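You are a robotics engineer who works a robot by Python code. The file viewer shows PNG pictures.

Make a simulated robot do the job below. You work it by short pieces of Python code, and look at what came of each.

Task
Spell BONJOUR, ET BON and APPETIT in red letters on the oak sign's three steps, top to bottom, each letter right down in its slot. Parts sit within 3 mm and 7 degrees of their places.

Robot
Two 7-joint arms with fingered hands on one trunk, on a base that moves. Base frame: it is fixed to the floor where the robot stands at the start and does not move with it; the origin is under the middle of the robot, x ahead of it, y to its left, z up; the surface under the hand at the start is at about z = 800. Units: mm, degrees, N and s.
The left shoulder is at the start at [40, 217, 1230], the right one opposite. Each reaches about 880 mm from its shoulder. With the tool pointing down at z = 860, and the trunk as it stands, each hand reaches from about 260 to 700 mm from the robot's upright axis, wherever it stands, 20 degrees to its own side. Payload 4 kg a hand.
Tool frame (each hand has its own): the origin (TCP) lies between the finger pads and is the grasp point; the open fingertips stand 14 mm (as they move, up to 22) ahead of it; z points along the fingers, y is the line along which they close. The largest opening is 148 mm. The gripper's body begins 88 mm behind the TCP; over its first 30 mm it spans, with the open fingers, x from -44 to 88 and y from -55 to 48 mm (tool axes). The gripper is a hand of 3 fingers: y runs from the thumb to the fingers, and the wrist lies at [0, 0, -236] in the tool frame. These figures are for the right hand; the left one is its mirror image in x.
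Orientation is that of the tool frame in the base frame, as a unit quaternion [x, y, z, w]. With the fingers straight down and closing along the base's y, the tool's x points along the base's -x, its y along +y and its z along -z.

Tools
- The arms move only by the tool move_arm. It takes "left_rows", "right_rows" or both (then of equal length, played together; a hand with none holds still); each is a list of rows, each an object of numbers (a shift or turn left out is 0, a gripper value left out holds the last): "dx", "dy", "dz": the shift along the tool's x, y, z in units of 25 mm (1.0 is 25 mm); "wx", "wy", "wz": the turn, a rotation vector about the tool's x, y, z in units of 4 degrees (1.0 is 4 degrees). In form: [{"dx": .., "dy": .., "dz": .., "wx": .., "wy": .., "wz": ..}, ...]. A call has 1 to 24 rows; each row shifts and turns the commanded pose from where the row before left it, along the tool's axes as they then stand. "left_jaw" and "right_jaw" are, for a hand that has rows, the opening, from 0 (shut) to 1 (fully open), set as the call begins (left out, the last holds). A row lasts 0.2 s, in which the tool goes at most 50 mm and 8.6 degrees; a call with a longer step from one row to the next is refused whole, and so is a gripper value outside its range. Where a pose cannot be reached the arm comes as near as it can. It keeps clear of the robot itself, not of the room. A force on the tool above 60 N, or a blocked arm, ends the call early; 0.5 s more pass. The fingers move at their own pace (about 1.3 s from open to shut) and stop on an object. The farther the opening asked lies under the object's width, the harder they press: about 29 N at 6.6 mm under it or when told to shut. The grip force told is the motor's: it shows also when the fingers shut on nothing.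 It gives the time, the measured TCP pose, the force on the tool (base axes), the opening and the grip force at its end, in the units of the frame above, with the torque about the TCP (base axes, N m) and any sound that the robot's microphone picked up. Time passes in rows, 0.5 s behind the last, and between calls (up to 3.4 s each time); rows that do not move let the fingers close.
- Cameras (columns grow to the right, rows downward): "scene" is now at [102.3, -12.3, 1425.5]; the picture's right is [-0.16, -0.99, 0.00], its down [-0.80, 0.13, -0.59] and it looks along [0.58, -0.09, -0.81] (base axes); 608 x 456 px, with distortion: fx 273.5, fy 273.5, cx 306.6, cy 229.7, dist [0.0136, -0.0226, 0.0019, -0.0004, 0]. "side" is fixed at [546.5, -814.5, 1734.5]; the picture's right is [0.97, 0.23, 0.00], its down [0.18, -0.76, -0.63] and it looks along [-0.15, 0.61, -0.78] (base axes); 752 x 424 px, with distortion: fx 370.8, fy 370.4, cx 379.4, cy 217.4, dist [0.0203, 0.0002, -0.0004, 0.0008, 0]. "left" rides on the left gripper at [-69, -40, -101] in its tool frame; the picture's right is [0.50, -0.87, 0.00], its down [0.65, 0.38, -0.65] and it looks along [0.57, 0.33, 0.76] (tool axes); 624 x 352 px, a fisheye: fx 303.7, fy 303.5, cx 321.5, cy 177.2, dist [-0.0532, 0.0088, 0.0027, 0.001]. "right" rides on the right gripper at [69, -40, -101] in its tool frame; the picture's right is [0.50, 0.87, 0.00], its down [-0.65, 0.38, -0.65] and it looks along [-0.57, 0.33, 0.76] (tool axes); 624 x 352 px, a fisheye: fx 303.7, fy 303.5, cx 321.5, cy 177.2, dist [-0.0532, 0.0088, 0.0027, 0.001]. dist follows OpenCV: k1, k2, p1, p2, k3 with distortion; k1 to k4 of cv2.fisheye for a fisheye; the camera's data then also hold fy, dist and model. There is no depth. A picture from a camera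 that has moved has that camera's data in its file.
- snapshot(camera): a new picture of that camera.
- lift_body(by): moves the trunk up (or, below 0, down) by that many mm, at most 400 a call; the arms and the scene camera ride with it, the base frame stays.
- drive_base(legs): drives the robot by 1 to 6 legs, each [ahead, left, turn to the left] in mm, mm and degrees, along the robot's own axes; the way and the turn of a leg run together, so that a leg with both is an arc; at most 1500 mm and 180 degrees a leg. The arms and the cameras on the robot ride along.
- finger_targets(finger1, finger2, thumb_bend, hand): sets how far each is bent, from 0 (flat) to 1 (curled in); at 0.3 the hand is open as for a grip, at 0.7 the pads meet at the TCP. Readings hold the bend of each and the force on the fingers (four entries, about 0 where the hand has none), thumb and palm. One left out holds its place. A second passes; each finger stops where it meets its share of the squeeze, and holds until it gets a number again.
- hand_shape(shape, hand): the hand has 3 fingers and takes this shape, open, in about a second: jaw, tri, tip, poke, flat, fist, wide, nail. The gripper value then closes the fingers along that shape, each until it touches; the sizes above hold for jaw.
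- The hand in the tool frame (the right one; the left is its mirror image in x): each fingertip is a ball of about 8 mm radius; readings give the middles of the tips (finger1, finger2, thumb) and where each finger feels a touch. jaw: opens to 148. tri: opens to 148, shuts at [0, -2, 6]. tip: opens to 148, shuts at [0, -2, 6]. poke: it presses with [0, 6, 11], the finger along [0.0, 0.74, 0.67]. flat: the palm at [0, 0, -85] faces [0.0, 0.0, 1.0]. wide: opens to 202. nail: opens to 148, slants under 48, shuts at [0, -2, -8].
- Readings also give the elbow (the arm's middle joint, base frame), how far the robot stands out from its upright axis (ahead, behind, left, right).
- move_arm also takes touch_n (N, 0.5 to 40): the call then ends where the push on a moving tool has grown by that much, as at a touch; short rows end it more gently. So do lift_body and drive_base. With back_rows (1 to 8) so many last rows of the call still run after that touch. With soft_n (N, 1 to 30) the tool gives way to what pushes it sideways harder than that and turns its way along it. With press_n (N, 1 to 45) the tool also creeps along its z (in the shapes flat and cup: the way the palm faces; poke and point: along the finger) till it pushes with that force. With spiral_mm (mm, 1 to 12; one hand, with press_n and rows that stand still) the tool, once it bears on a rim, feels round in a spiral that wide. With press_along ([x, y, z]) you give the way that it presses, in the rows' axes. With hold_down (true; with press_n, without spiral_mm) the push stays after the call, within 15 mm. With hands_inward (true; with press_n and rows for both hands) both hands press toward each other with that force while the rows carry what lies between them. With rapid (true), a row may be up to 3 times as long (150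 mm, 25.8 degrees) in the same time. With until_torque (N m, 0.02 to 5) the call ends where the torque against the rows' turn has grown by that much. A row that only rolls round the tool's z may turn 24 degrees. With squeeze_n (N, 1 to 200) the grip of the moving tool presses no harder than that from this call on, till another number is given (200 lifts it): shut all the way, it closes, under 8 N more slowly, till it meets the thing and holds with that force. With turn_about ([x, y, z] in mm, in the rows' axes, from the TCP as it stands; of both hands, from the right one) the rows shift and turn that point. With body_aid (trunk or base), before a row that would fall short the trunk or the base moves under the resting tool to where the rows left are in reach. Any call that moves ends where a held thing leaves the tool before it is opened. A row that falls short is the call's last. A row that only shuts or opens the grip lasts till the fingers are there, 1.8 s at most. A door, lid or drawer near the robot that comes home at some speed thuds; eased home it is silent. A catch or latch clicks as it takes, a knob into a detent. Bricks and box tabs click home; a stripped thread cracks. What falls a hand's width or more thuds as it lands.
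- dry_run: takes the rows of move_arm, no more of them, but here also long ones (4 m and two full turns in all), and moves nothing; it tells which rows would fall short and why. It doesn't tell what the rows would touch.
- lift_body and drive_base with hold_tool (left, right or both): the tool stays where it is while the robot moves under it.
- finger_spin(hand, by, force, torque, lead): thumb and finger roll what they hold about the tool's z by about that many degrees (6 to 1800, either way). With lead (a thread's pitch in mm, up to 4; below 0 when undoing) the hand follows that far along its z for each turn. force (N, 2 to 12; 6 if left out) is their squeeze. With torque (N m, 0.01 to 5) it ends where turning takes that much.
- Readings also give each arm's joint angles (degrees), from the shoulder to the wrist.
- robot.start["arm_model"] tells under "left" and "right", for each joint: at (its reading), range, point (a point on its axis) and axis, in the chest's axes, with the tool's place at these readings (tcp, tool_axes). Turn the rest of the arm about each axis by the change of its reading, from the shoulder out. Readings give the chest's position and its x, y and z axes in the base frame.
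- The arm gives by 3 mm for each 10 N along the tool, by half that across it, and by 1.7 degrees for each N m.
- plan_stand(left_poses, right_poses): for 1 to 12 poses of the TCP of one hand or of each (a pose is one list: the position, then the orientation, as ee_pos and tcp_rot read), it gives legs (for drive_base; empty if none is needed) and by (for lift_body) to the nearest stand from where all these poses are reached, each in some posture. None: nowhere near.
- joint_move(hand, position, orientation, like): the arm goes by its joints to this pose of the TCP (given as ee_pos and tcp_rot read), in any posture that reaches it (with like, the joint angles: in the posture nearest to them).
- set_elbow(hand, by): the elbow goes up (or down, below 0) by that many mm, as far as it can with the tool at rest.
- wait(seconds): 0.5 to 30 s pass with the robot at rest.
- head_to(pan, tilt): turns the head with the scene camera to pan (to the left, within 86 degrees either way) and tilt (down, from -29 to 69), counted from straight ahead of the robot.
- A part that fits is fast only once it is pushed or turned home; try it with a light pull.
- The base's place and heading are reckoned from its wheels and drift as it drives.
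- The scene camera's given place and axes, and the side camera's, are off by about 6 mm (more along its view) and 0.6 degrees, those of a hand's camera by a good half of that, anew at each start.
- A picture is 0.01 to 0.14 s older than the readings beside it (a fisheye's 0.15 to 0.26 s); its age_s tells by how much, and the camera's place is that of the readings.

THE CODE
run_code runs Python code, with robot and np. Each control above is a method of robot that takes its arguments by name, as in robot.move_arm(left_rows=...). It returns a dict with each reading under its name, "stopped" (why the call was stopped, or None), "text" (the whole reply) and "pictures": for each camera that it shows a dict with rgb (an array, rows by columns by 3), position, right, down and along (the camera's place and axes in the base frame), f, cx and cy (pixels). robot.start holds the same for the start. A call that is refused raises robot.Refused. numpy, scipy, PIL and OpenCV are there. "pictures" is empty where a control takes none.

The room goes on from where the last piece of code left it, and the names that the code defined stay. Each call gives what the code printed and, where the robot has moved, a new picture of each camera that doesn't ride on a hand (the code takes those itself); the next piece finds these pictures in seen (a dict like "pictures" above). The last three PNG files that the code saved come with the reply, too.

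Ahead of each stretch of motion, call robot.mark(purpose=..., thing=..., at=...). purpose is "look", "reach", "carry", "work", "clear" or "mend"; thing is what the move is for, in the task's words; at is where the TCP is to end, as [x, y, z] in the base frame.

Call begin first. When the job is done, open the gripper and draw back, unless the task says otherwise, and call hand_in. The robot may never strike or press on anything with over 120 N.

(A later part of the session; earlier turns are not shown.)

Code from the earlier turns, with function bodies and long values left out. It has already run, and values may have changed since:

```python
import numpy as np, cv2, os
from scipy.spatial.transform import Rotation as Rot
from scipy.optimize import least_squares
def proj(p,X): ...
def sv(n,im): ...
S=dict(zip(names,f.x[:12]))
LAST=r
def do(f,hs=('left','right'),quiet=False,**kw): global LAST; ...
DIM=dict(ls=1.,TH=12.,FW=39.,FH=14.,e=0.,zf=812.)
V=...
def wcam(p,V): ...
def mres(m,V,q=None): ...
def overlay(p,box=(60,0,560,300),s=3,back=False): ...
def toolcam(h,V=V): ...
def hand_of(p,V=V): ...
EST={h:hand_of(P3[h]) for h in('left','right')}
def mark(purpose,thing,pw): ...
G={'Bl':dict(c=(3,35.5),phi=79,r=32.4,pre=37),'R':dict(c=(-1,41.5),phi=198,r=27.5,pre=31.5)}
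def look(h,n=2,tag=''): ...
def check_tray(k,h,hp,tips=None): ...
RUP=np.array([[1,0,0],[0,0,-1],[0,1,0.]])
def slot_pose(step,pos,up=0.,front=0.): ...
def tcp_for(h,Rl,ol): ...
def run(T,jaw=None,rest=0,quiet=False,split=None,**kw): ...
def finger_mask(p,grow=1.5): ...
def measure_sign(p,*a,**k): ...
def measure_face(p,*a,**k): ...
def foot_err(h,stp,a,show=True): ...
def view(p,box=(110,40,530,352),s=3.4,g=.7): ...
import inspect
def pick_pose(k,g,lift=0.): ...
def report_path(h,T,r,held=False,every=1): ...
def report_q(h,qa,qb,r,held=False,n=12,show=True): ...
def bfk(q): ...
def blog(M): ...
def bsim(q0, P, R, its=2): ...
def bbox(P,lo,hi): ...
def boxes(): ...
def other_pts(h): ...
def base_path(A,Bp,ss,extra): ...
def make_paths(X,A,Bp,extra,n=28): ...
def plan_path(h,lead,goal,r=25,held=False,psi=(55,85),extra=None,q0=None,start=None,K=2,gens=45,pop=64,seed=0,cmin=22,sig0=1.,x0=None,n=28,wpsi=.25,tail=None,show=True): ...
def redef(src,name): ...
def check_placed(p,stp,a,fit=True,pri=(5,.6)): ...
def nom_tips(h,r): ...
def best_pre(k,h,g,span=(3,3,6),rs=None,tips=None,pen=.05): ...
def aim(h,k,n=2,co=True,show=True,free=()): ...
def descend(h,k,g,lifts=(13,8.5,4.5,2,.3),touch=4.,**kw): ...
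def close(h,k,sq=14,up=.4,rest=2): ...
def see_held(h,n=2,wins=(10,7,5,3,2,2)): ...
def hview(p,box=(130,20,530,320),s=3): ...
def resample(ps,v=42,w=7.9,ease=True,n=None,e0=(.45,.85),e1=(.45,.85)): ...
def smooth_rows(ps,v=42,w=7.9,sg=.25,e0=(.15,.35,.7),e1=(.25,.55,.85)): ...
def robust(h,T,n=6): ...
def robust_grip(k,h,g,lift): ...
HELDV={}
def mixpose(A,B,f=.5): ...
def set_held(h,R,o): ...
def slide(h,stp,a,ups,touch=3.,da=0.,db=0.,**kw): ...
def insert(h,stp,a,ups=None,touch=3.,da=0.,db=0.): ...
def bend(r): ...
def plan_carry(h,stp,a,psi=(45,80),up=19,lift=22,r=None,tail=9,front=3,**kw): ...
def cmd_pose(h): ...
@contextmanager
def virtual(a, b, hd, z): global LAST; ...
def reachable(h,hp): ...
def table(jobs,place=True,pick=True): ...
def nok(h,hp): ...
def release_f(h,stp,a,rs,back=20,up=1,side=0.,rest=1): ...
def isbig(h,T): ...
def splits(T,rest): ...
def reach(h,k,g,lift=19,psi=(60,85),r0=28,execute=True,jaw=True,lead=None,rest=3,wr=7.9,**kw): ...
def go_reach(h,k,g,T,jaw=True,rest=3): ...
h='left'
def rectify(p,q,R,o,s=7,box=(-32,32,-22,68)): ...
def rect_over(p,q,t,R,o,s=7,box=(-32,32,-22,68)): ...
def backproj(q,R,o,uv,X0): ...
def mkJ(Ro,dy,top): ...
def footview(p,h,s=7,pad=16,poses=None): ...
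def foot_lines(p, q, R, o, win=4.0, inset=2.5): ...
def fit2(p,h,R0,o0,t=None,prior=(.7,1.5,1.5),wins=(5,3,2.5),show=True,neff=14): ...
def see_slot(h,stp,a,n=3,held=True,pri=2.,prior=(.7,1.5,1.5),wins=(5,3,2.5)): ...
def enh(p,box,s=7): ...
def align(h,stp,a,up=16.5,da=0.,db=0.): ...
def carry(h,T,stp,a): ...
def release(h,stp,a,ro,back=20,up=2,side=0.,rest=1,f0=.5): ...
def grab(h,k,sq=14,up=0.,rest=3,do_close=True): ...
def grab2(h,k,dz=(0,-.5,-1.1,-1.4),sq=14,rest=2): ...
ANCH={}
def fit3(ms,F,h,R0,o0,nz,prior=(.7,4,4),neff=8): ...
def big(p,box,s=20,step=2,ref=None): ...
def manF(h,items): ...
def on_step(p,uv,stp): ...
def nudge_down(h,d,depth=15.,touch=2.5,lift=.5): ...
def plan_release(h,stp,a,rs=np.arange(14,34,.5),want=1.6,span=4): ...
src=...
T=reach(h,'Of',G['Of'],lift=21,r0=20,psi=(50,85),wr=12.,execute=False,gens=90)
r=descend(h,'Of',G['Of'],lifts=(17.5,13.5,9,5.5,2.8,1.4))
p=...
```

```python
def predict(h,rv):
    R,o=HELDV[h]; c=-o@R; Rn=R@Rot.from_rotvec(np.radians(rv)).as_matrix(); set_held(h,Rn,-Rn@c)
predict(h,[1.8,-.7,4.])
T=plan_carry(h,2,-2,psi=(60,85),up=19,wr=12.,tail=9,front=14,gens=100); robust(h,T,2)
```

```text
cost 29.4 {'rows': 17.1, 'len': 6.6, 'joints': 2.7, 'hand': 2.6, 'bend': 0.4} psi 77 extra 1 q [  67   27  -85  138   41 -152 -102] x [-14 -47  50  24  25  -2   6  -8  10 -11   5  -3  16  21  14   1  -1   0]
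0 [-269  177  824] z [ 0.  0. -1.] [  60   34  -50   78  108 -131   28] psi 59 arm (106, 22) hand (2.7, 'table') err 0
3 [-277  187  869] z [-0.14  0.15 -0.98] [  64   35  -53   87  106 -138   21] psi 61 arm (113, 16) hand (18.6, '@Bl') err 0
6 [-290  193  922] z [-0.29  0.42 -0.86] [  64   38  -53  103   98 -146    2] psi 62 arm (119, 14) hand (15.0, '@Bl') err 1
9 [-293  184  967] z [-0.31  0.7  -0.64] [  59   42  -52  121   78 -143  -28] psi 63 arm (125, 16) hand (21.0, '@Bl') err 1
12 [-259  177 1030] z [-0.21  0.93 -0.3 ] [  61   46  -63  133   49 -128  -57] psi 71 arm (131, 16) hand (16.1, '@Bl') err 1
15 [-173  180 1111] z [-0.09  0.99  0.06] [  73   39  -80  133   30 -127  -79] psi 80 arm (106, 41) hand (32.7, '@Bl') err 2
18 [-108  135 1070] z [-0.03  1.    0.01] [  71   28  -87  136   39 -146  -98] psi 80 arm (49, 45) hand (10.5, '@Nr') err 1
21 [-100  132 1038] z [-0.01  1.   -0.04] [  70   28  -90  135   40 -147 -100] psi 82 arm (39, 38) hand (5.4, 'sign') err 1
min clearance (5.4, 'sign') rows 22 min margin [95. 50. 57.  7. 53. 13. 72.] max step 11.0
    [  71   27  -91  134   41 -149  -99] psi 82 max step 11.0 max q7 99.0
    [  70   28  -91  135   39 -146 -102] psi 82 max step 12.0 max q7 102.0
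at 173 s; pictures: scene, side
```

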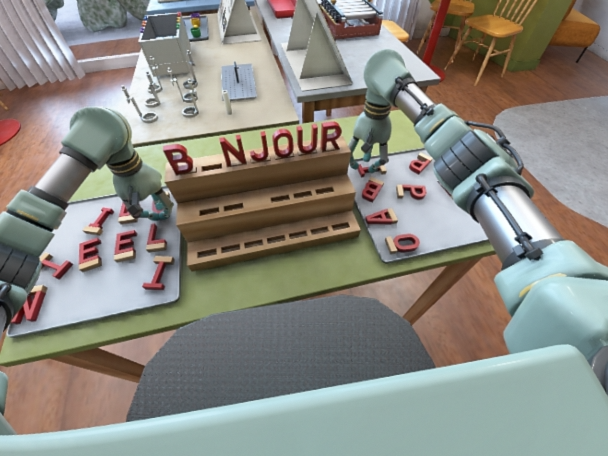

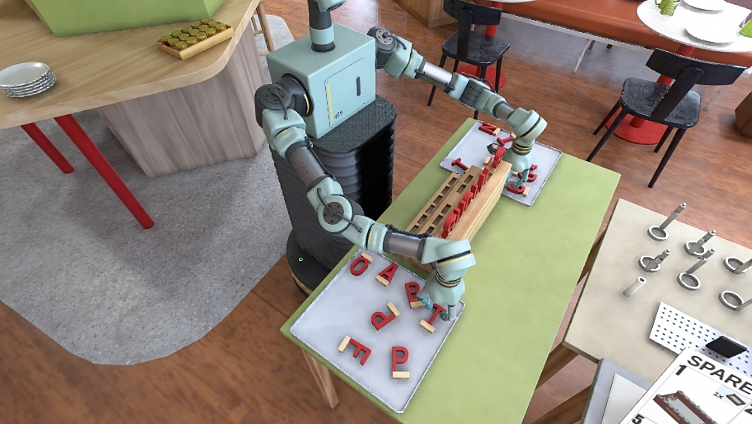

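```python
redef(inspect.getsource(plan_path).replace("behind=.15*(pos(P[...,1]-max(A[0][1],goal[0][1])-3)*(np.abs(P[...,0])<260)).max(1)","behind=.2*np.minimum(pos(P[...,1]-(goal[0][1] if abs(goal[0][0])<205 else A[0][1] if abs(A[0][0])<205 else 999)-3),pos(250-np.abs(P[...,0]))).max(1)"),'plan_path')
T=plan_carry(h,2,-2,psi=(58,85),up=19,wr=12.,tail=8,front=19,gens=110,x0=np.array([-70,-100,60,0,0,0.]),extra=1); robust(h,T,2)
```

```text
cost 30.1 {'rows': 18.9, 'len': 7.4, 'joints': 3.0, 'bend': 0.9} psi 74 extra 1 q [  64   26  -83  139   40 -152 -105] x [ -37 -111  103    0    3  -23  -64  -28   17    2   -1   -1   14  -35   -1    7    3   -3]
0 [-269  177  824] z [ 0.  0. -1.] [  60   34  -50   78  108 -131   28] psi 59 arm (106, 22) hand (2.7, 'table') err 0
3 [-285  147  868] z [-0.01  0.18 -0.98] [  58   43  -47   99  109 -132   21] psi 61 arm (127, 37) hand (35.1, 'L') err 0
6 [-292   98  926] z [ 0.04  0.41 -0.91] [  51   52  -37  124  107 -131   -3] psi 60 arm (148, 67) hand (33.4, 'sign') err 1
9 [-259   71  970] z [ 0.16  0.49 -0.86] [  51   52  -31  134  112 -132  -30] psi 56 arm (148, 79) hand (24.7, 'sign') err 1
12 [-163   88  984] z [ 0.22  0.6  -0.77] [  54   36  -36  136  104 -142  -51] psi 49 arm (108, 48) hand (23.7, 'sign') err 1
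15 [ -71   93 1009] z [ 0.23  0.82 -0.53] [  51   19  -46  140   78 -151  -76] psi 45 arm (56, 57) hand (22.1, '@Nr') err 1
18 [ -32   87 1044] z [ 0.18  0.96 -0.21] [  60   17  -71  141   49 -147  -95] psi 61 arm (38, 84) hand (32.3, '@Nr') err 1
21 [ -98  116 1045] z [-0.01  1.   -0.04] [  66   26  -85  138   40 -151 -103] psi 76 arm (27, 55) hand (9.4, '@Nr') err 1
23 [-100  132 1038] z [-0.01  1.   -0.04] [  69   28  -89  135   38 -146 -103] psi 80 arm (39, 38) hand (5.4, 'sign') err 1
min clearance (5.4, 'sign') rows 24 min margin [101.  40.  58.   3.  52.  13.  69.] max step 12.0
    [  69   27  -89  134   39 -147 -101] psi 80 max step 12.0 max q7 102.0
    [  68   28  -89  135   36 -144 -105] psi 80 max step 13.0 max q7 106.0
at 173 s; pictures: scene, side
```

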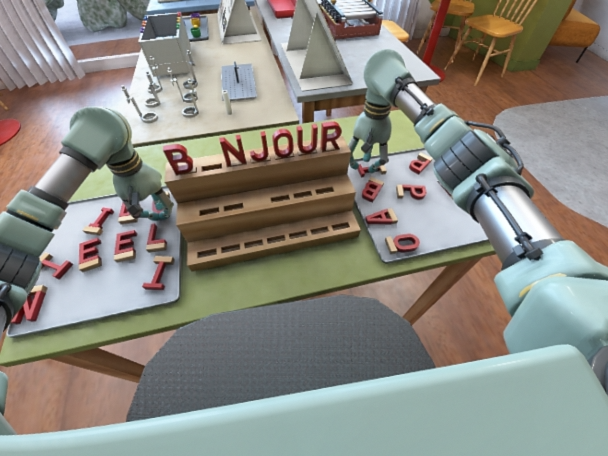

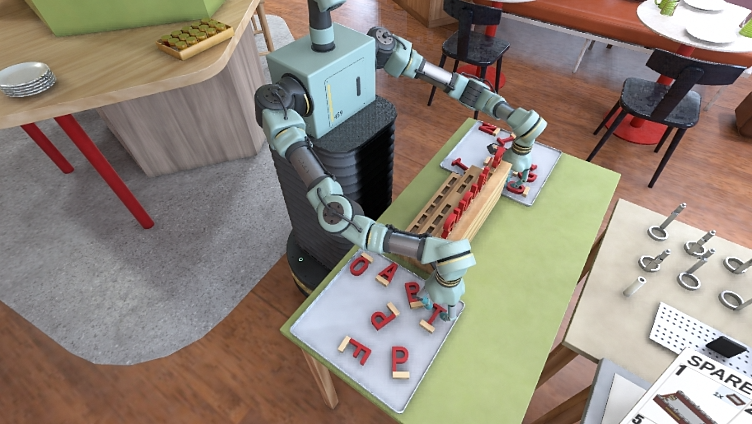

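```python
redef(inspect.getsource(plan_path).replace("bend=.02*","over=.08*(pos(P[...,0]-max(A[0][0],goal[0][0])-12).max(1)+pos(min(A[0][0],goal[0][0])-12-P[...,0]).max(1)),bend=.02*"),'plan_path')
Ts=[]
for seed,(tl,fr_) in enumerate(((12,15),(25,12))):
    Ts.append(plan_carry(h,2,-2,psi=(55,90),up=19,wr=12.,tail=tl,front=fr_,gens=120,x0=np.array([-60,-100,90,0,0,0.]),extra=1,seed=seed,cmin=19))
```

```text
cost 29.0 {'rows': 18.8, 'len': 5.3, 'joints': 3.4, 'hand': 1.1, 'behind': 0.1, 'bend': 0.3} psi 76 extra 1 q [  66   26  -84  138   41 -152 -104] x [ -97 -105  134    3   -4  -12    8  -50  -40   19    6    0   18   -8   29   -3    4   -2]
0 [-269  177  823] z [ 0.  0. -1.] [  60   34  -50   78  108 -131   28] psi 59 arm (106, 22) hand (2.6, 'table') err 0
3 [-277  160  873] z [-0.06  0.21 -0.98] [  59   41  -49   99  106 -133   24] psi 61 arm (123, 24) hand (23.8, '@Bl') err 0
6 [-278  134  941] z [-0.05  0.54 -0.84] [  55   48  -43  124   96 -134    5] psi 60 arm (137, 35) hand (23.0, 'sign') err 1
9 [-267  116 1000] z [ 0.11  0.75 -0.65] [  46   51  -29  138   84 -120  -33] psi 56 arm (145, 70) hand (18.4, '@Bl') err 1
12 [-224  102 1038] z [ 0.23  0.72 -0.66] [  57   50  -33  138   95 -121  -61] psi 55 arm (147, 81) hand (30.0, '@Bl') err 1
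15 [-158   95 1059] z [ 0.18  0.72 -0.67] [  73   40  -50  138  104 -138  -71] psi 62 arm (136, 91) hand (36.4, '@Bl') err 1
18 [-115  116 1055] z [ 0.08  0.91 -0.41] [  68   29  -62  141   79 -151  -89] psi 64 arm (101, 69) hand (21.5, '@Bl') err 1
21 [-100  118 1049] z [-0.01  1.   -0.05] [  68   27  -86  138   44 -153 -100] psi 78 arm (32, 54) hand (10.7, '@Nr') err 1
23 [-100  132 1038] z [-0.01  1.   -0.04] [  71   28  -91  135   40 -147  -99] psi 82 arm (39, 38) hand (5.4, 'sign') err 1
min clearance (5.4, 'sign') rows 24 min margin [97. 50. 56.  3. 53. 11. 72.] max step 16.0
cost 28.5 {'rows': 18.4, 'len': 5.6, 'joints': 3.1, 'hand': 1.2, 'bend': 0.3} psi 75 extra 1 q [  66   26  -81  138   43 -152 -106] x [-68 -91 115   3   1  -2  26 -24 -44  16   9   4  18   3  20  -6   4  -3]
0 [-269  177  823] z [ 0.  0. -1.] [  60   34  -50   78  108 -131   28] psi 59 arm (106, 22) hand (2.6, 'table') err 0
3 [-276  169  865] z [-0.12  0.19 -0.97] [  61   39  -52   95  105 -136   26] psi 62 arm (118, 17) hand (16.6, '@Bl') err 0
6 [-281  157  927] z [-0.2   0.52 -0.83] [  59   43  -51  117   95 -141   10] psi 63 arm (129, 15) hand (25.9, '@Bl') err 1
9 [-278  137 1000] z [-0.07  0.78 -0.63] [  55   50  -42  135   81 -130  -25] psi 61 arm (143, 54) hand (30.1, '@Bl') err 1
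12 [-232  104 1046] z [ 0.1   0.76 -0.65] [  65   50  -44  140   96 -131  -51] psi 61 arm (151, 84) hand (27.8, '@Bl') err 1
15 [-160   94 1055] z [ 0.14  0.75 -0.65] [  74   40  -53  140  103 -141  -68] psi 64 arm (136, 89) hand (34.3, '@Bl') err 1
18 [-114  118 1054] z [ 0.07  0.92 -0.38] [  67   29  -62  141   75 -151  -92] psi 64 arm (98, 66) hand (18.3, '@Bl') err 1
21 [-100  124 1054] z [-0.01  1.   -0.04] [  69   27  -87  137   43 -151 -101] psi 79 arm (38, 50) hand (10.9, '@Bl') err 1
23 [-100  132 1038] z [-0.01  1.   -0.04] [  71   28  -91  135   40 -147 -100] psi 82 arm (39, 38) hand (5.4, 'sign') err 1
min clearance (5.4, 'sign') rows 24 min margin [96. 50. 56.  3. 53. 12. 71.] max step 15.0
at 173 s; pictures: scene, side
```

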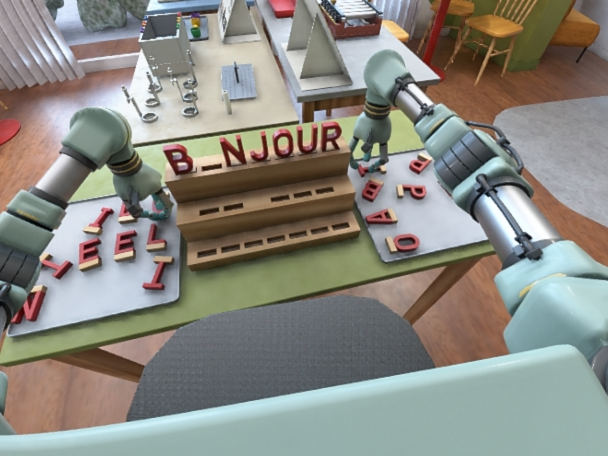

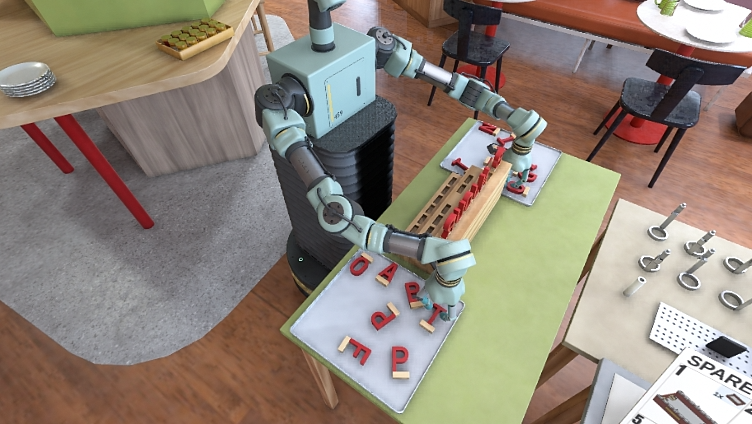

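```python
p=carry(h,Ts[0],2,-2)
```

```text
t 180.0 stopped: None | chest z 1147.2
  left abz [ -97.5  129.5 1038.5] F [-0.08, -0.31, -0.23] gap 9.1 grip 14.1 q [  70   28  -91  135   40 -147 -100] elbow [-365.  -33. 1033.]
     ff [ 9.2 17.4  8.4] tips [[-7.5, 4.3, 3.5], [13.4, 7.5, 6.2], [-0.2, -8.0, 3.9]] touch [[-2.1, 4.6, 3.8], [8.3, 4.8, 5.4], [3.0, -3.2, 3.4]]
 fit2 red 47 pts 0.38 px bias 0.1/1.1 foot [('bot', 0.0), ('bot', -0.1), ('top', 0.1), ('top', -0.5), ('L', -0.3), ('R', 0.2)] moved [ 0.4 -1.4  3.4] [ 1.4 -2.1 -0.3]
 sign 76 pts 0.09 px pic [ 0.9  1.5  1.9  0.2 -0.1 -0. ] sd [0.7 0.5 0.8] off plan [ 2.1 -1.8 -2.5]
    foot bottom vs slot mouth (a,b,z) [ 4.4 -1.3  1.3] tilt about a,b,z [ 0.5 -3.3 -1.3]
at 180 s; pictures: scene, side, b.png, a.png
```

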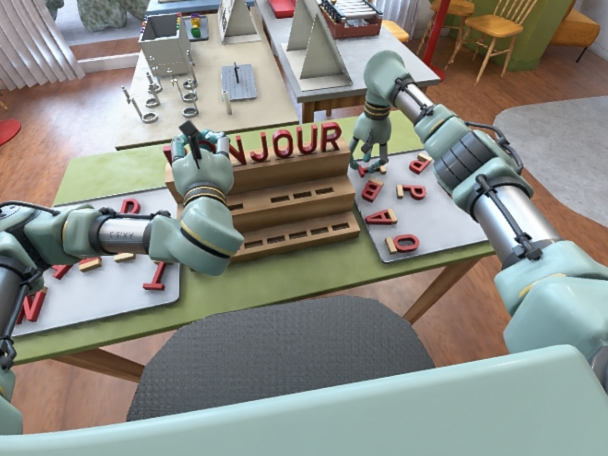

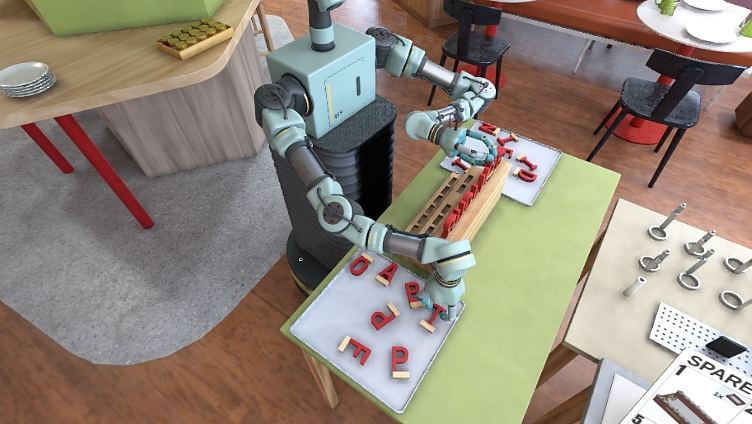

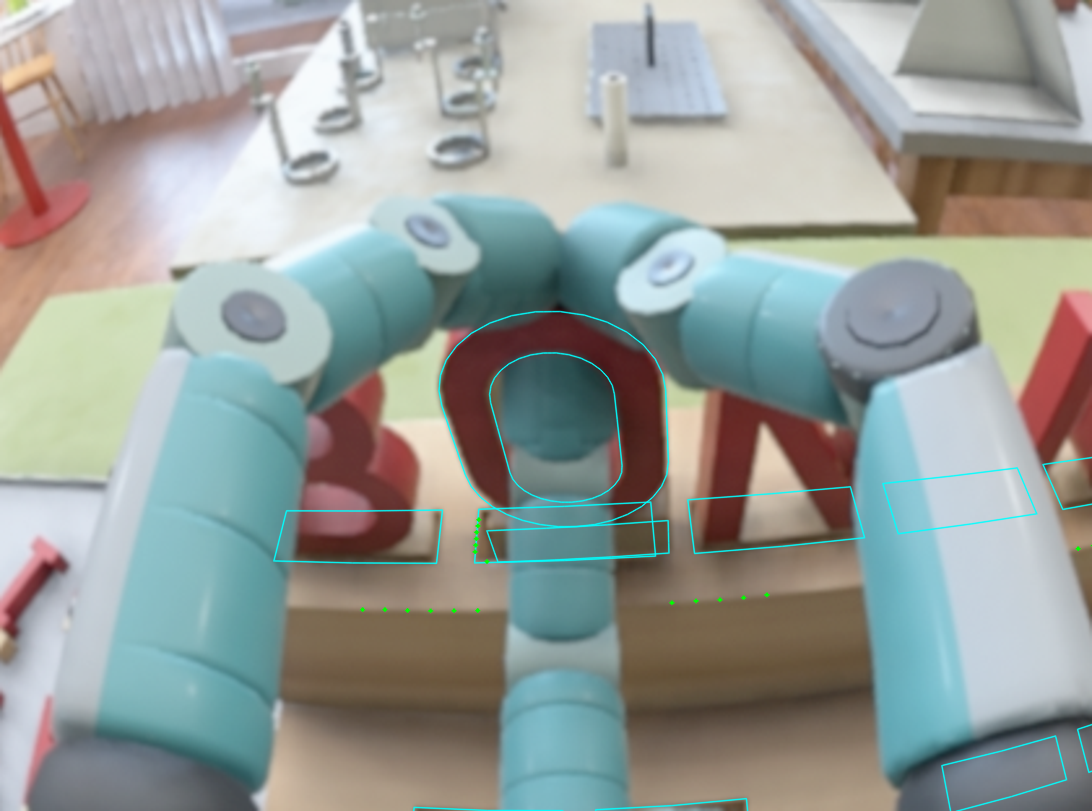

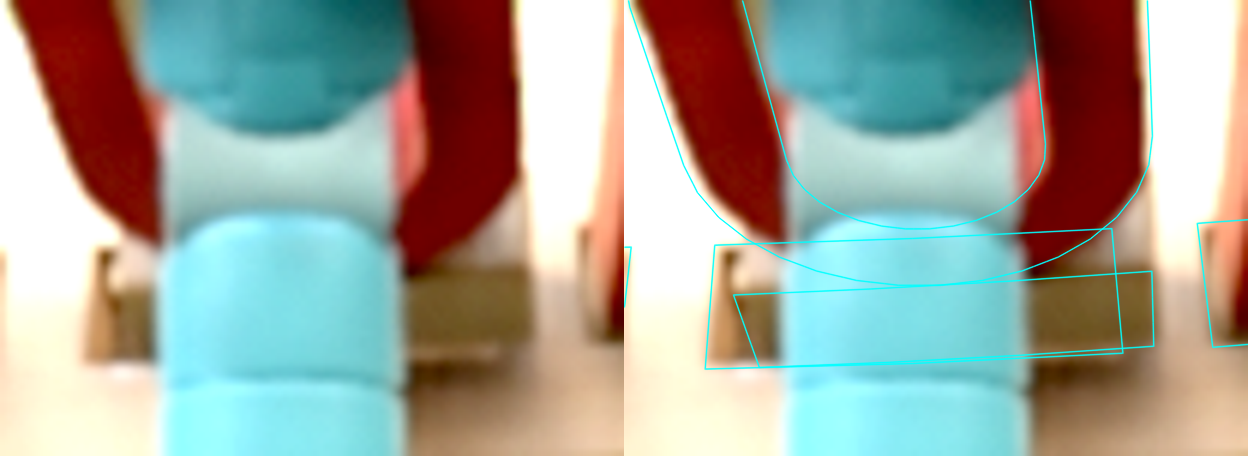

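```python
def bigfoot(p,h,s=20,hw=17,hh=17):
    R,o=HELDV[h]; uv=proj(toolcam(h),np.array([[-19.7,-6,0],[19.7,-6,0]])@R.T+o); lo=(uv.min(0)-15).astype(int); hi=(uv.max(0)+15).astype(int); ims=[]
    for c in uv.round().astype(int):
        box=(c[0]-hw,c[1]-hh,c[0]+hw,c[1]+hh); ims.append(big(p,box,s,2,(*lo,*hi)))
    return np.hstack(ims)
p2=look(h,8); V['pic%d'%p2['id']]=V['pic%d'%p['id']].copy(); sv('a.png',bigfoot(p2,h,22)); print([(f[0],f[1][:2].round(),f[2].round(1)) for f in p['F']],ANCH[h])
```

```text
[('bot', array([  8., -13.]), array([347.1, 254.7])), ('bot', array([ 18., -13.]), array([364.4, 253.6])), ('top', array([-18.,   0.]), array([299.3, 242.6])), ('top', array([18.,  0.]), array([363.7, 238.3])), ('L', array([-20.,  -5.]), array([297.2, 249.1])), ('R', array([20., -6.]), array([367.5, 245.8]))] 2.134592184039078
at 180 s; pictures: a.png
```

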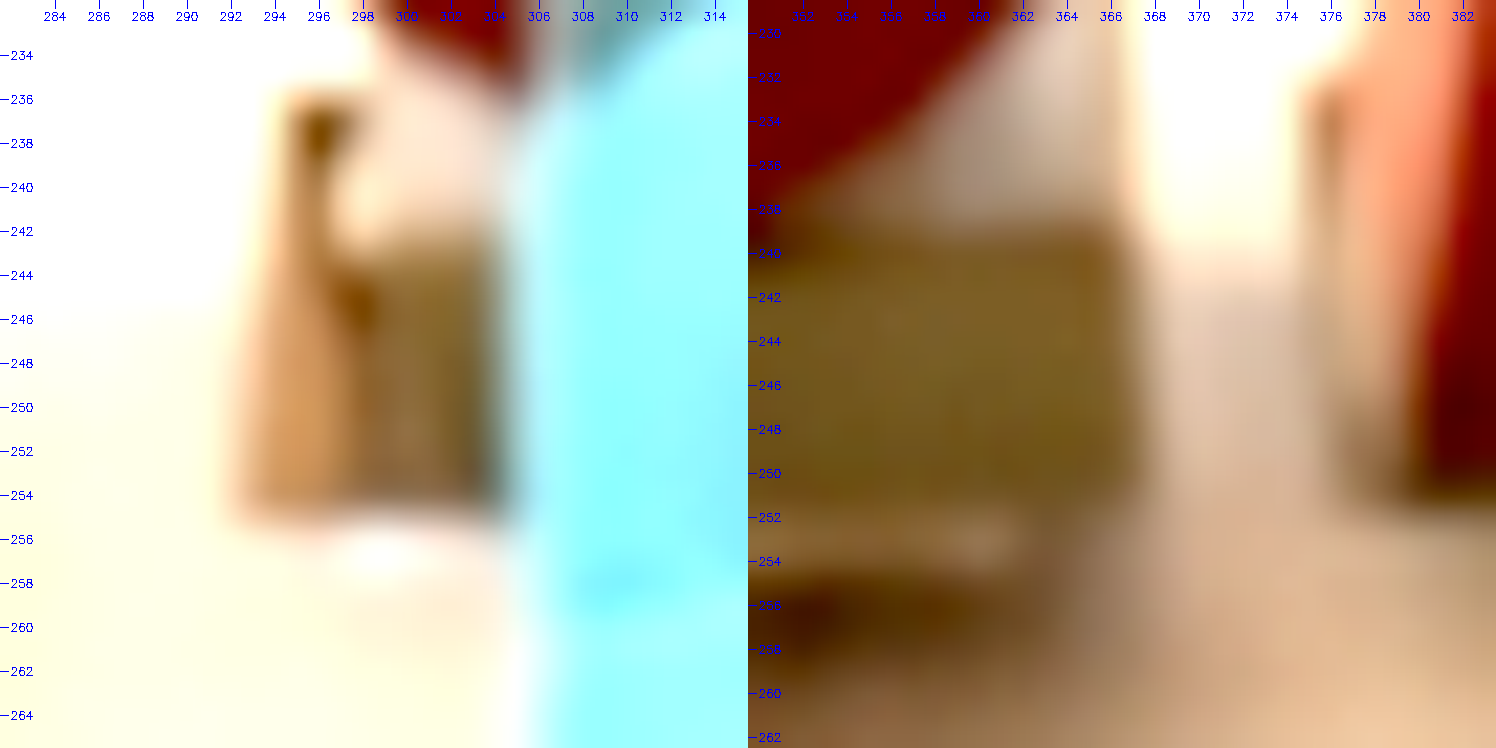

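```python
p2['occ']=finger_mask(p2)
F=manF(h,[('top',(300,242.7)),('top',(364,238.5)),('L',(297.3,244.5)),('R',(367.4,245)),('bot',(364,251.4)),('bot',(350,252.2))]); ms=[measure_face(p2,toolcam(h),'O',*HELDV[h],2.5)]
R2,o2=fit3(ms,F,h,*HELDV[h],ANCH[h]-.4,prior=(.35,4,4),neff=8); set_held(h,R2,o2); foot_err(h,2,-2)
print(on_step(p2,[(292.2,255.4),(294.4,235.8),(374.8,232.5)],2).round(1),'expected',-102-20.6,-51-20.6)
def align(h,stp,a,up=16.,da=0.,db=0.,held=True):
    e,ang=foot_err(h,stp,a,False); u0=e[2]+DIM['FH']; g=lambda u:tcp_for(h,RUP,slot_pose(stp,a,u)[1]+[da,db,0]); um=max(u0,up+1.5)
    T=([mixpose(EST[h][::-1],g(um+.5)[::-1],.55)[::-1]] if np.linalg.norm(e[:2])>3.5 else [])+[g(um),g(up)]
    run({h:T},rest=3); p=see_slot(h,stp,a,n=8,held=held); sv('a.png',footview(p,h,6)); sv('b.png',bigfoot(p,h,22)); return p
p=align(h,2,-2,up=15.5,held=False)
```

```text
46 0.15 [-0.2 -0.4  0.4  0.7  0.1  0.5  0.2  0.2] [('top', 0.0), ('top', -0.0), ('L', -0.2), ('R', -0.0), ('bot', -0.0), ('bot', 0.2)] TCP in letter [ 4.6 60.4  1.6]
    foot bottom vs slot mouth (a,b,z) [ 4.7 -0.7  1.7] tilt about a,b,z [ 1.2 -3.8 -1.2]
[[-122.9  133.4]
 [-122.4  148.3]
 [ -71.5  148. ]] expected -122.6 -71.6
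t 181.8 stopped: None | chest z 1147.2
  left abz [ -98.2  133.1 1038.7] F [-0.5, 0.08, -0.07] gap 10.4 grip 13.5 q [  70   27  -90  134   43 -149 -102] elbow [-357.  -31. 1033.]
     ff [ 9.4 18.   8.3] tips [[-7.5, 4.3, 3.5], [12.7, 7.0, 5.1], [-0.2, -8.0, 3.9]] touch [[-2.5, 4.7, 3.4], [8.7, 4.9, 5.4], [3.1, -3.6, 3.7]]
 sign 75 pts 0.22 px pic [-2.9  2.  -0.5  0.6  0.1 -0.3] sd [0.5 0.5 1. ] off plan [-3.8 -1.2  2.5]
    foot bottom vs slot mouth (a,b,z) [-3.3 -0.7  4.8] tilt about a,b,z [ 0.4 -0.3 -0.3]
at 182 s; pictures: scene, side, a.png, b.png
```

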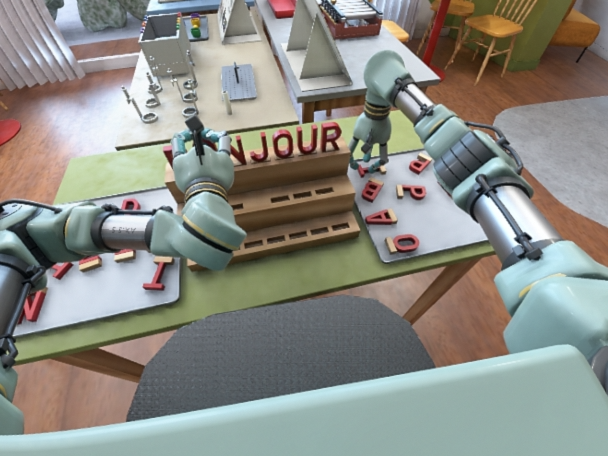

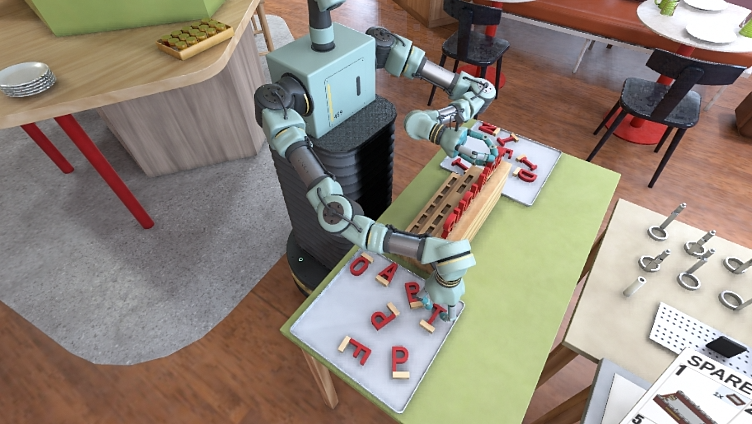

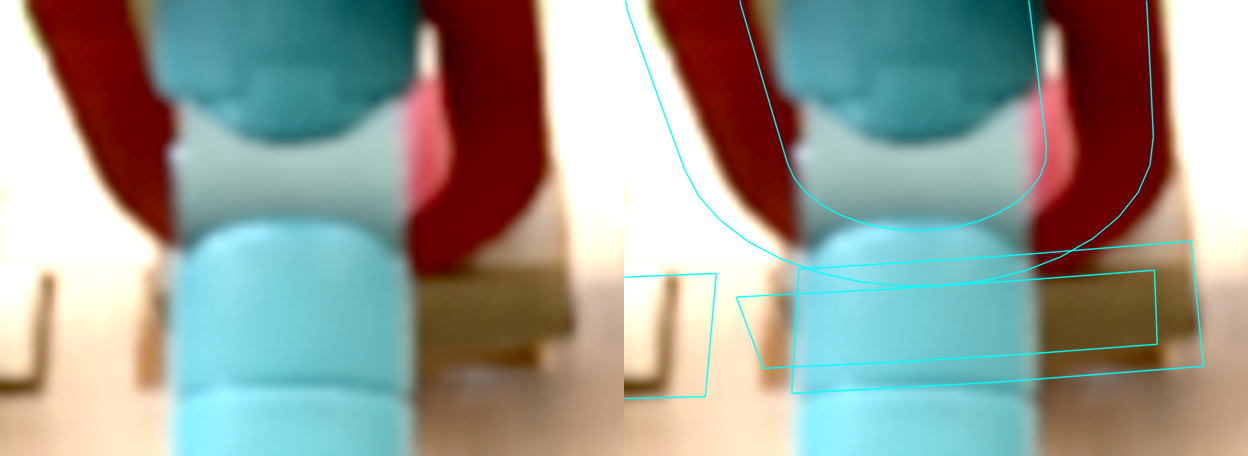

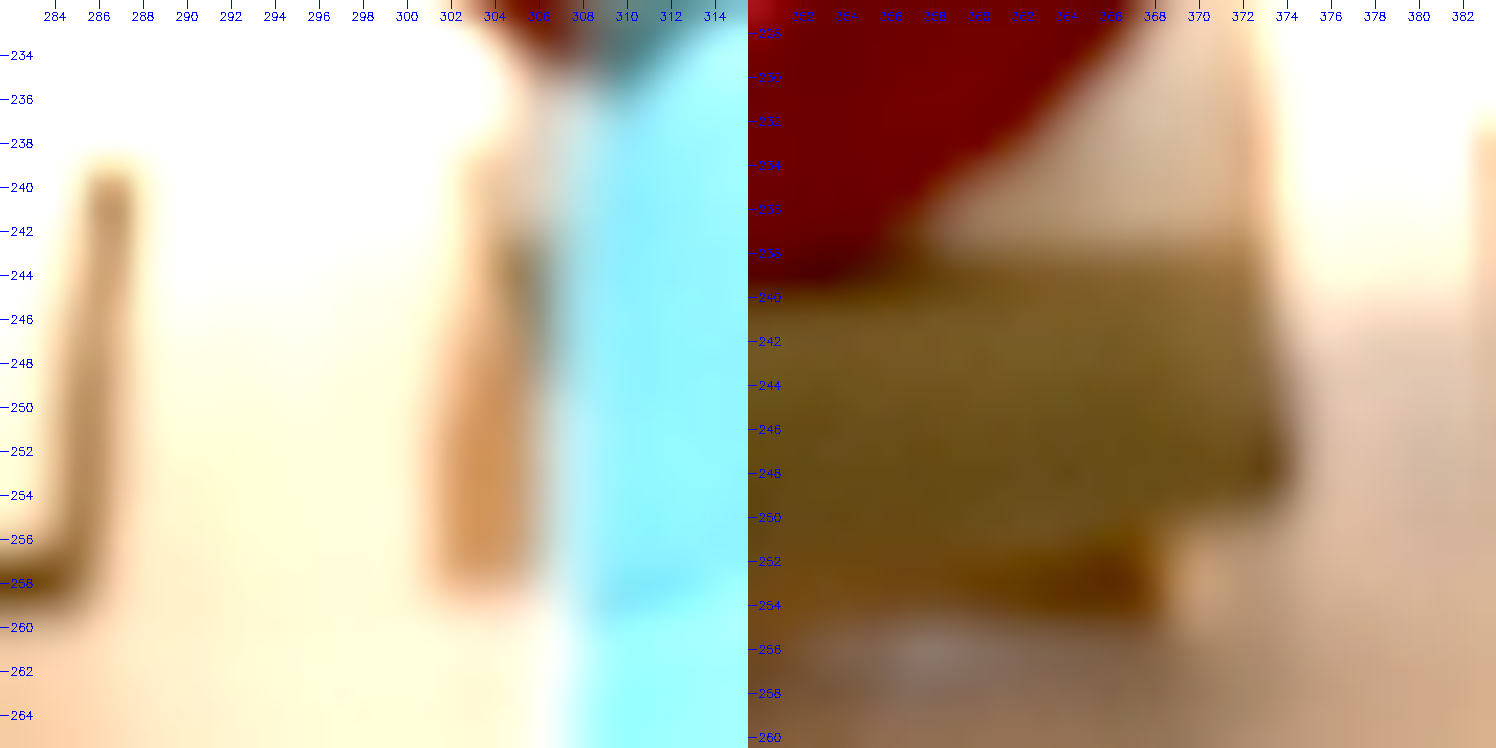

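```python
def refit_sign(p,h,stp,pts,start=None):
    # pts: (uv, (a,b)) slot corners read by eye; long edges are measured
    key='pic%d'%p['id']; V[key]=np.array(start if start is not None else V[key],float); z=slot_pose(stp,0)[1][2]
    X=np.array([[*ab,z] for uv,ab in pts]); U=np.array([uv for uv,ab in pts],float); x0=V[key].copy(); m=measure_sign(p,wcam(p,V),S,2.); m.update(p=p,k=None)
    def g(x):
        V[key]=x; r=mres(m,V); return np.r_[np.sign(r)*.4*np.sqrt(np.log1p((r/.4)**2))/.3*np.sqrt(15/len(r)),(proj(wcam(p,V),X)-U).ravel()/.35,(x-x0)[:3]/1.5,(x-x0)[3:]/.2]
    s_=least_squares(g,x0); V[key]=s_.x; hp=hand_of(p); print(' refit',s_.x.round(1),(proj(wcam(p,V),X)-U).round(1).tolist(),'hand',hp[0].round(1)); EST[h]=hp; return hp
def corner(stp,a,sx,sy): return (a*51+sx*20.6,stp*60+S['sb']+sy*7.55)
planned=tcp_for(h,*slot_pose(2,-2,15.5)); print('planned',planned[0])
refit_sign(p,h,2,[((301.2,258.8),corner(2,-2,-1,-1)),((302.4,238.4),corner(2,-2,-1,1)),((287.6,239.2),corner(2,-3,1,1)),((286,259.5),corner(2,-3,1,-1)),((382.6,232.2),corner(2,-1,-1,1))],start=[.9,1.5,1.9,.2,-.1,0])
Rp,op=HELDV[h]; predict(h,[0,0,4.]); p['occ']=finger_mask(p)
F=manF(h,[('top',(360,238.3)),('top',(370,237.7)),('top',(305.5,242)),('R',(373.8,244)),('bot',(372,250.1)),('bot',(358,251.6)),('L',(304,243))]); ms=[measure_face(p,toolcam(h),'O',*HELDV[h],4)]
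R2,o2=fit3(ms,F,h,*HELDV[h],ANCH[h]-.4,prior=(.35,4,4),neff=8); set_held(h,R2,o2); foot_err(h,2,-2); print(np.degrees(Rot.from_matrix(Rp.T@R2).as_rotvec()),((np.array(LAST[h+'_fingertips'])-o2)@R2).round(1))
p['held']=('Of',R2,o2); sv('a.png',view(p,s=3))
```

```text
planned [ -97.38  132.14 1036.57]
 refit [ 1.6  1.1  1.7  0.2 -0.2 -0.1] [[-0.0, -0.1], [0.2, 0.1], [0.0, 0.1], [-0.4, -0.3], [0.4, 0.3]] hand [ -97.5  132.6 1037. ]
55 0.28 [ 0.2  0.9  0.7  0.5 -2.3 -0.5  0.4  0.3] [('top', -0.2), ('top', 0.0), ('top', -0.1), ('R', 0.1), ('bot', 0.2), ('bot', -0.2), ('L', 0.1)] TCP in letter [ 5.  60.9  1.5]
    foot bottom vs slot mouth (a,b,z) [4.4 1.2 2.1] tilt about a,b,z [ 0.5 -3.4 -2.5]
[ 0.58 -2.23  3.46] [[-1.7 66.5 -1.8]
 [ 2.  46.4 -2.5]
 [12.2 63.4 -3.1]]
at 182 s; pictures: a.png
```

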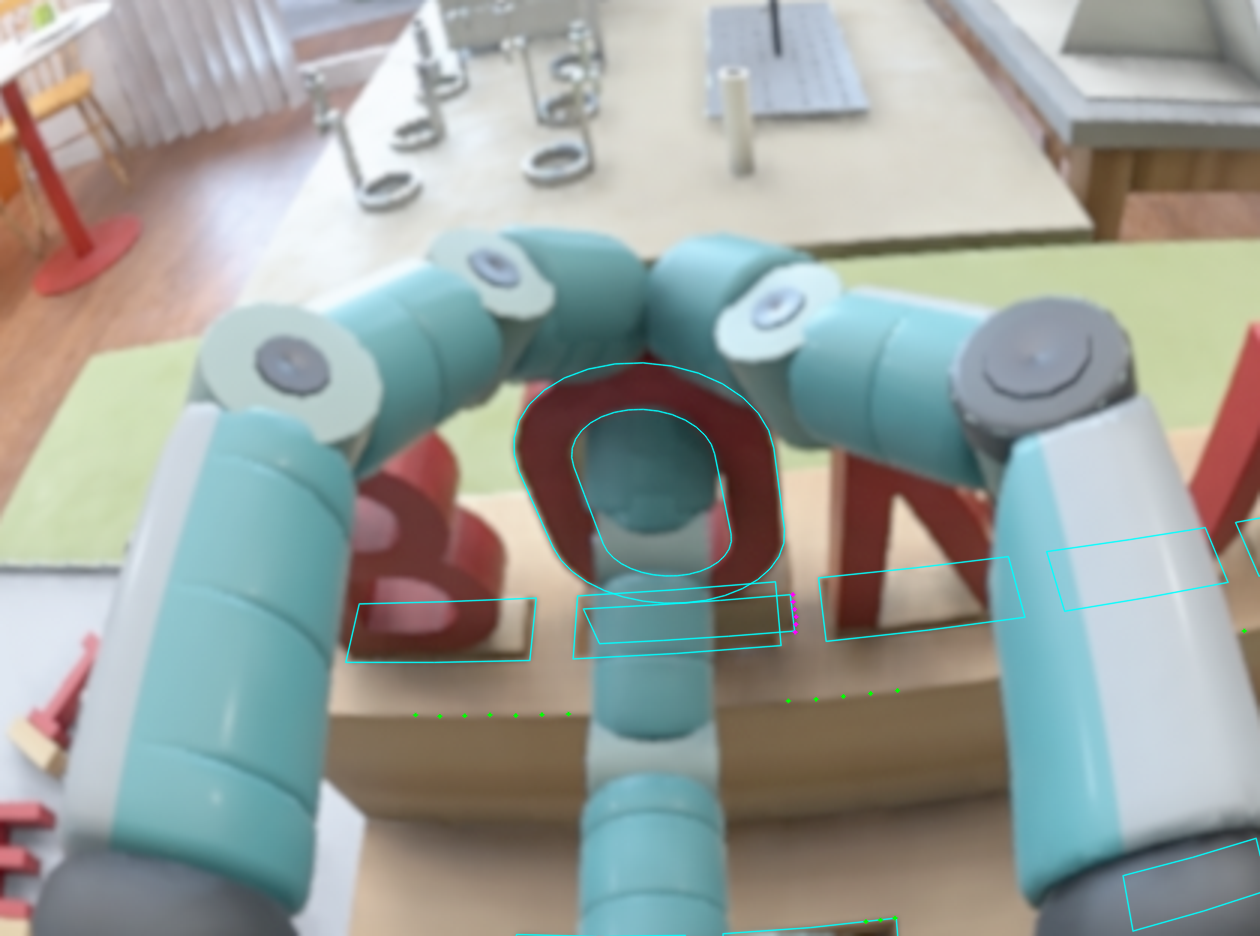

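```python
r=do(robot.wait,hs=(h,),seconds=1.0); p3=look(h,6); V['pic%d'%p3['id']]=V['pic%d'%p['id']].copy()
sv('a.png',np.vstack([bigfoot(p,h,14),bigfoot(p3,h,14)]))
```

```text
t 182.8 stopped: None | chest z 1147.2
  left abz [ -98.3  133.2 1038.8] F [0.04, -0.05, -0.29] gap 10.3 grip 14.5 q [  70   27  -90  134   43 -149 -102] elbow [-358.  -34. 1033.]
     ff [ 9.6 17.7  8.1] tips [[-7.5, 4.3, 3.5], [12.7, 7.0, 5.1], [-0.2, -8.0, 3.9]] touch [[-1.8, 4.5, 4.3], [9.3, 5.2, 4.6], [2.0, -4.0, 4.7]]
at 183 s; pictures: scene, side, a.png
```

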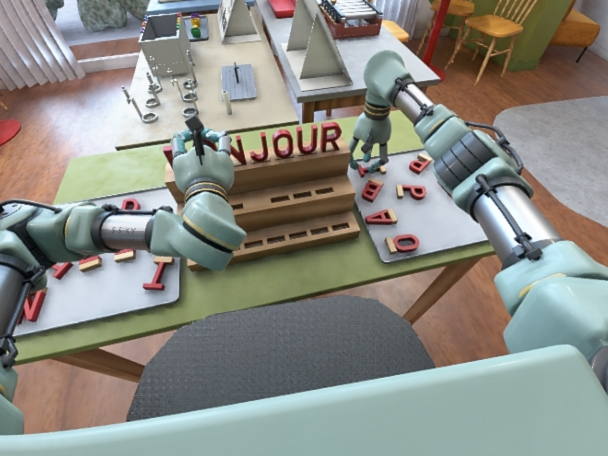

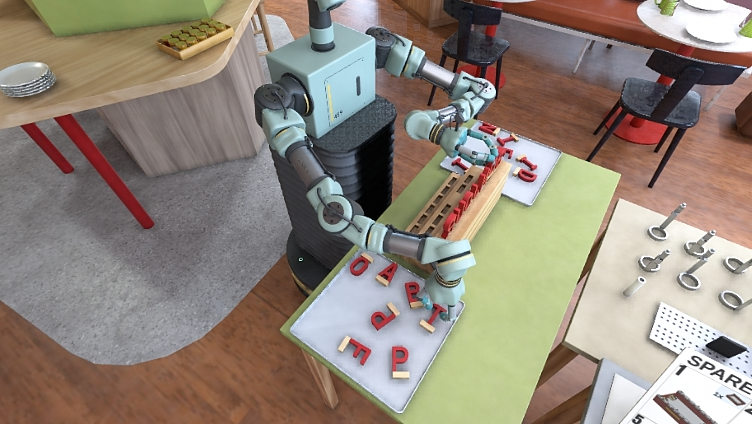

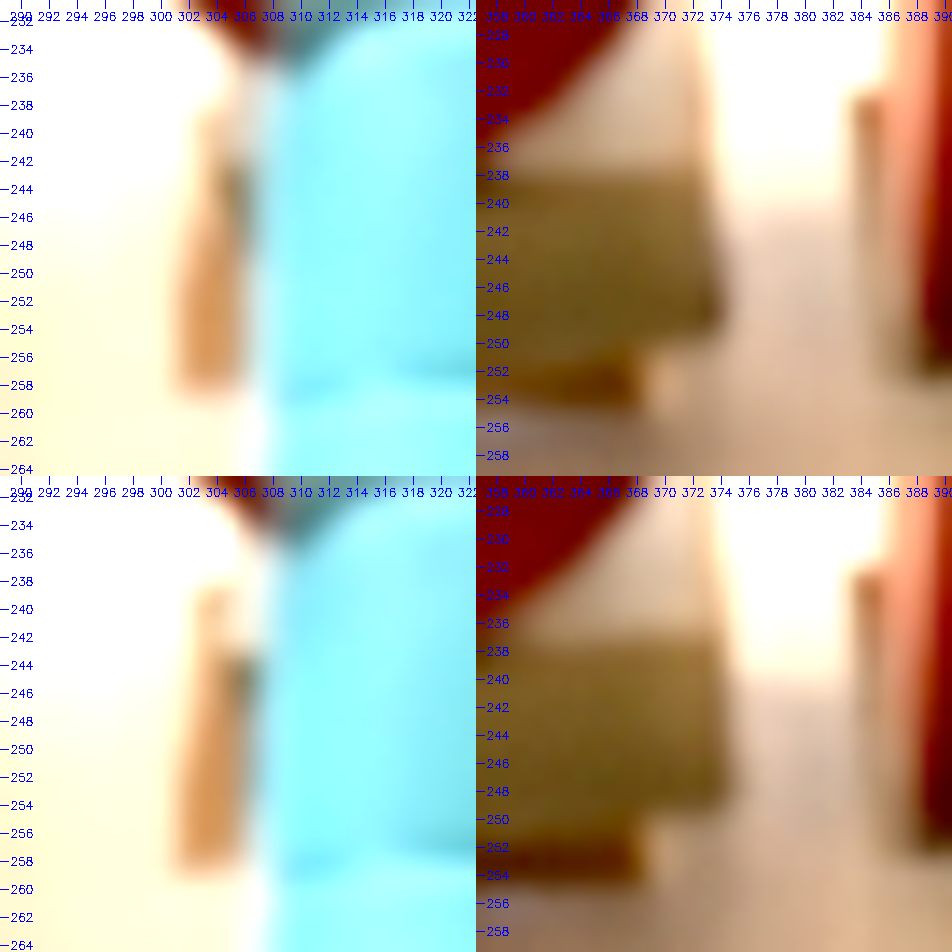

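```python
import inspect
h='left'
predict(h,[0,0,.4]); foot_err(h,2,-2)
mark('carry','letter O',tcp_for(h,*slot_pose(2,-2,0))[0])
p=align(h,2,-2,up=16.5,da=-.3)
```

```text
foot bottom vs slot mouth (a,b,z) [4.9 1.2 2.1] tilt about a,b,z [ 0.5 -3.8 -2.5]
t 185.6 stopped: None | chest z 1147.2
  left abz [-100.1  132.2 1041.2] F [0.01, 0.05, -0.11] gap 10.2 grip 13.6 q [  67   24  -85  133   48 -157 -104] elbow [-344.  -37. 1016.]
     ff [10.1 18.1  7.9] tips [[-7.5, 4.3, 3.5], [12.7, 7.0, 5.1], [-0.2, -8.0, 3.9]] touch [[-2.1, 4.8, 3.7], [9.5, 4.7, 5.4], [3.6, -3.9, 4.0]]
 fit2 red 52 pts 0.24 px bias 0.4/-0.1 foot [('bot', 0.8), ('bot', -2.8), ('top', 0.9), ('top', -0.4), ('R', -0.3)] moved [-0.6  0.5  2.9] [ 1.8 -0.4  0. ]
 sign 60 pts 0.07 px pic [ 1.5  2.2  1.9  0.2  0.  -0. ] sd [0.7 0.4 0.9] off plan [-1.2 -0.6 -0.4]
    foot bottom vs slot mouth (a,b,z) [ 1.1 -1.   2.4] tilt about a,b,z [-0.8 -3.1  0.9]
at 186 s; pictures: scene, side, a.png, b.png
```

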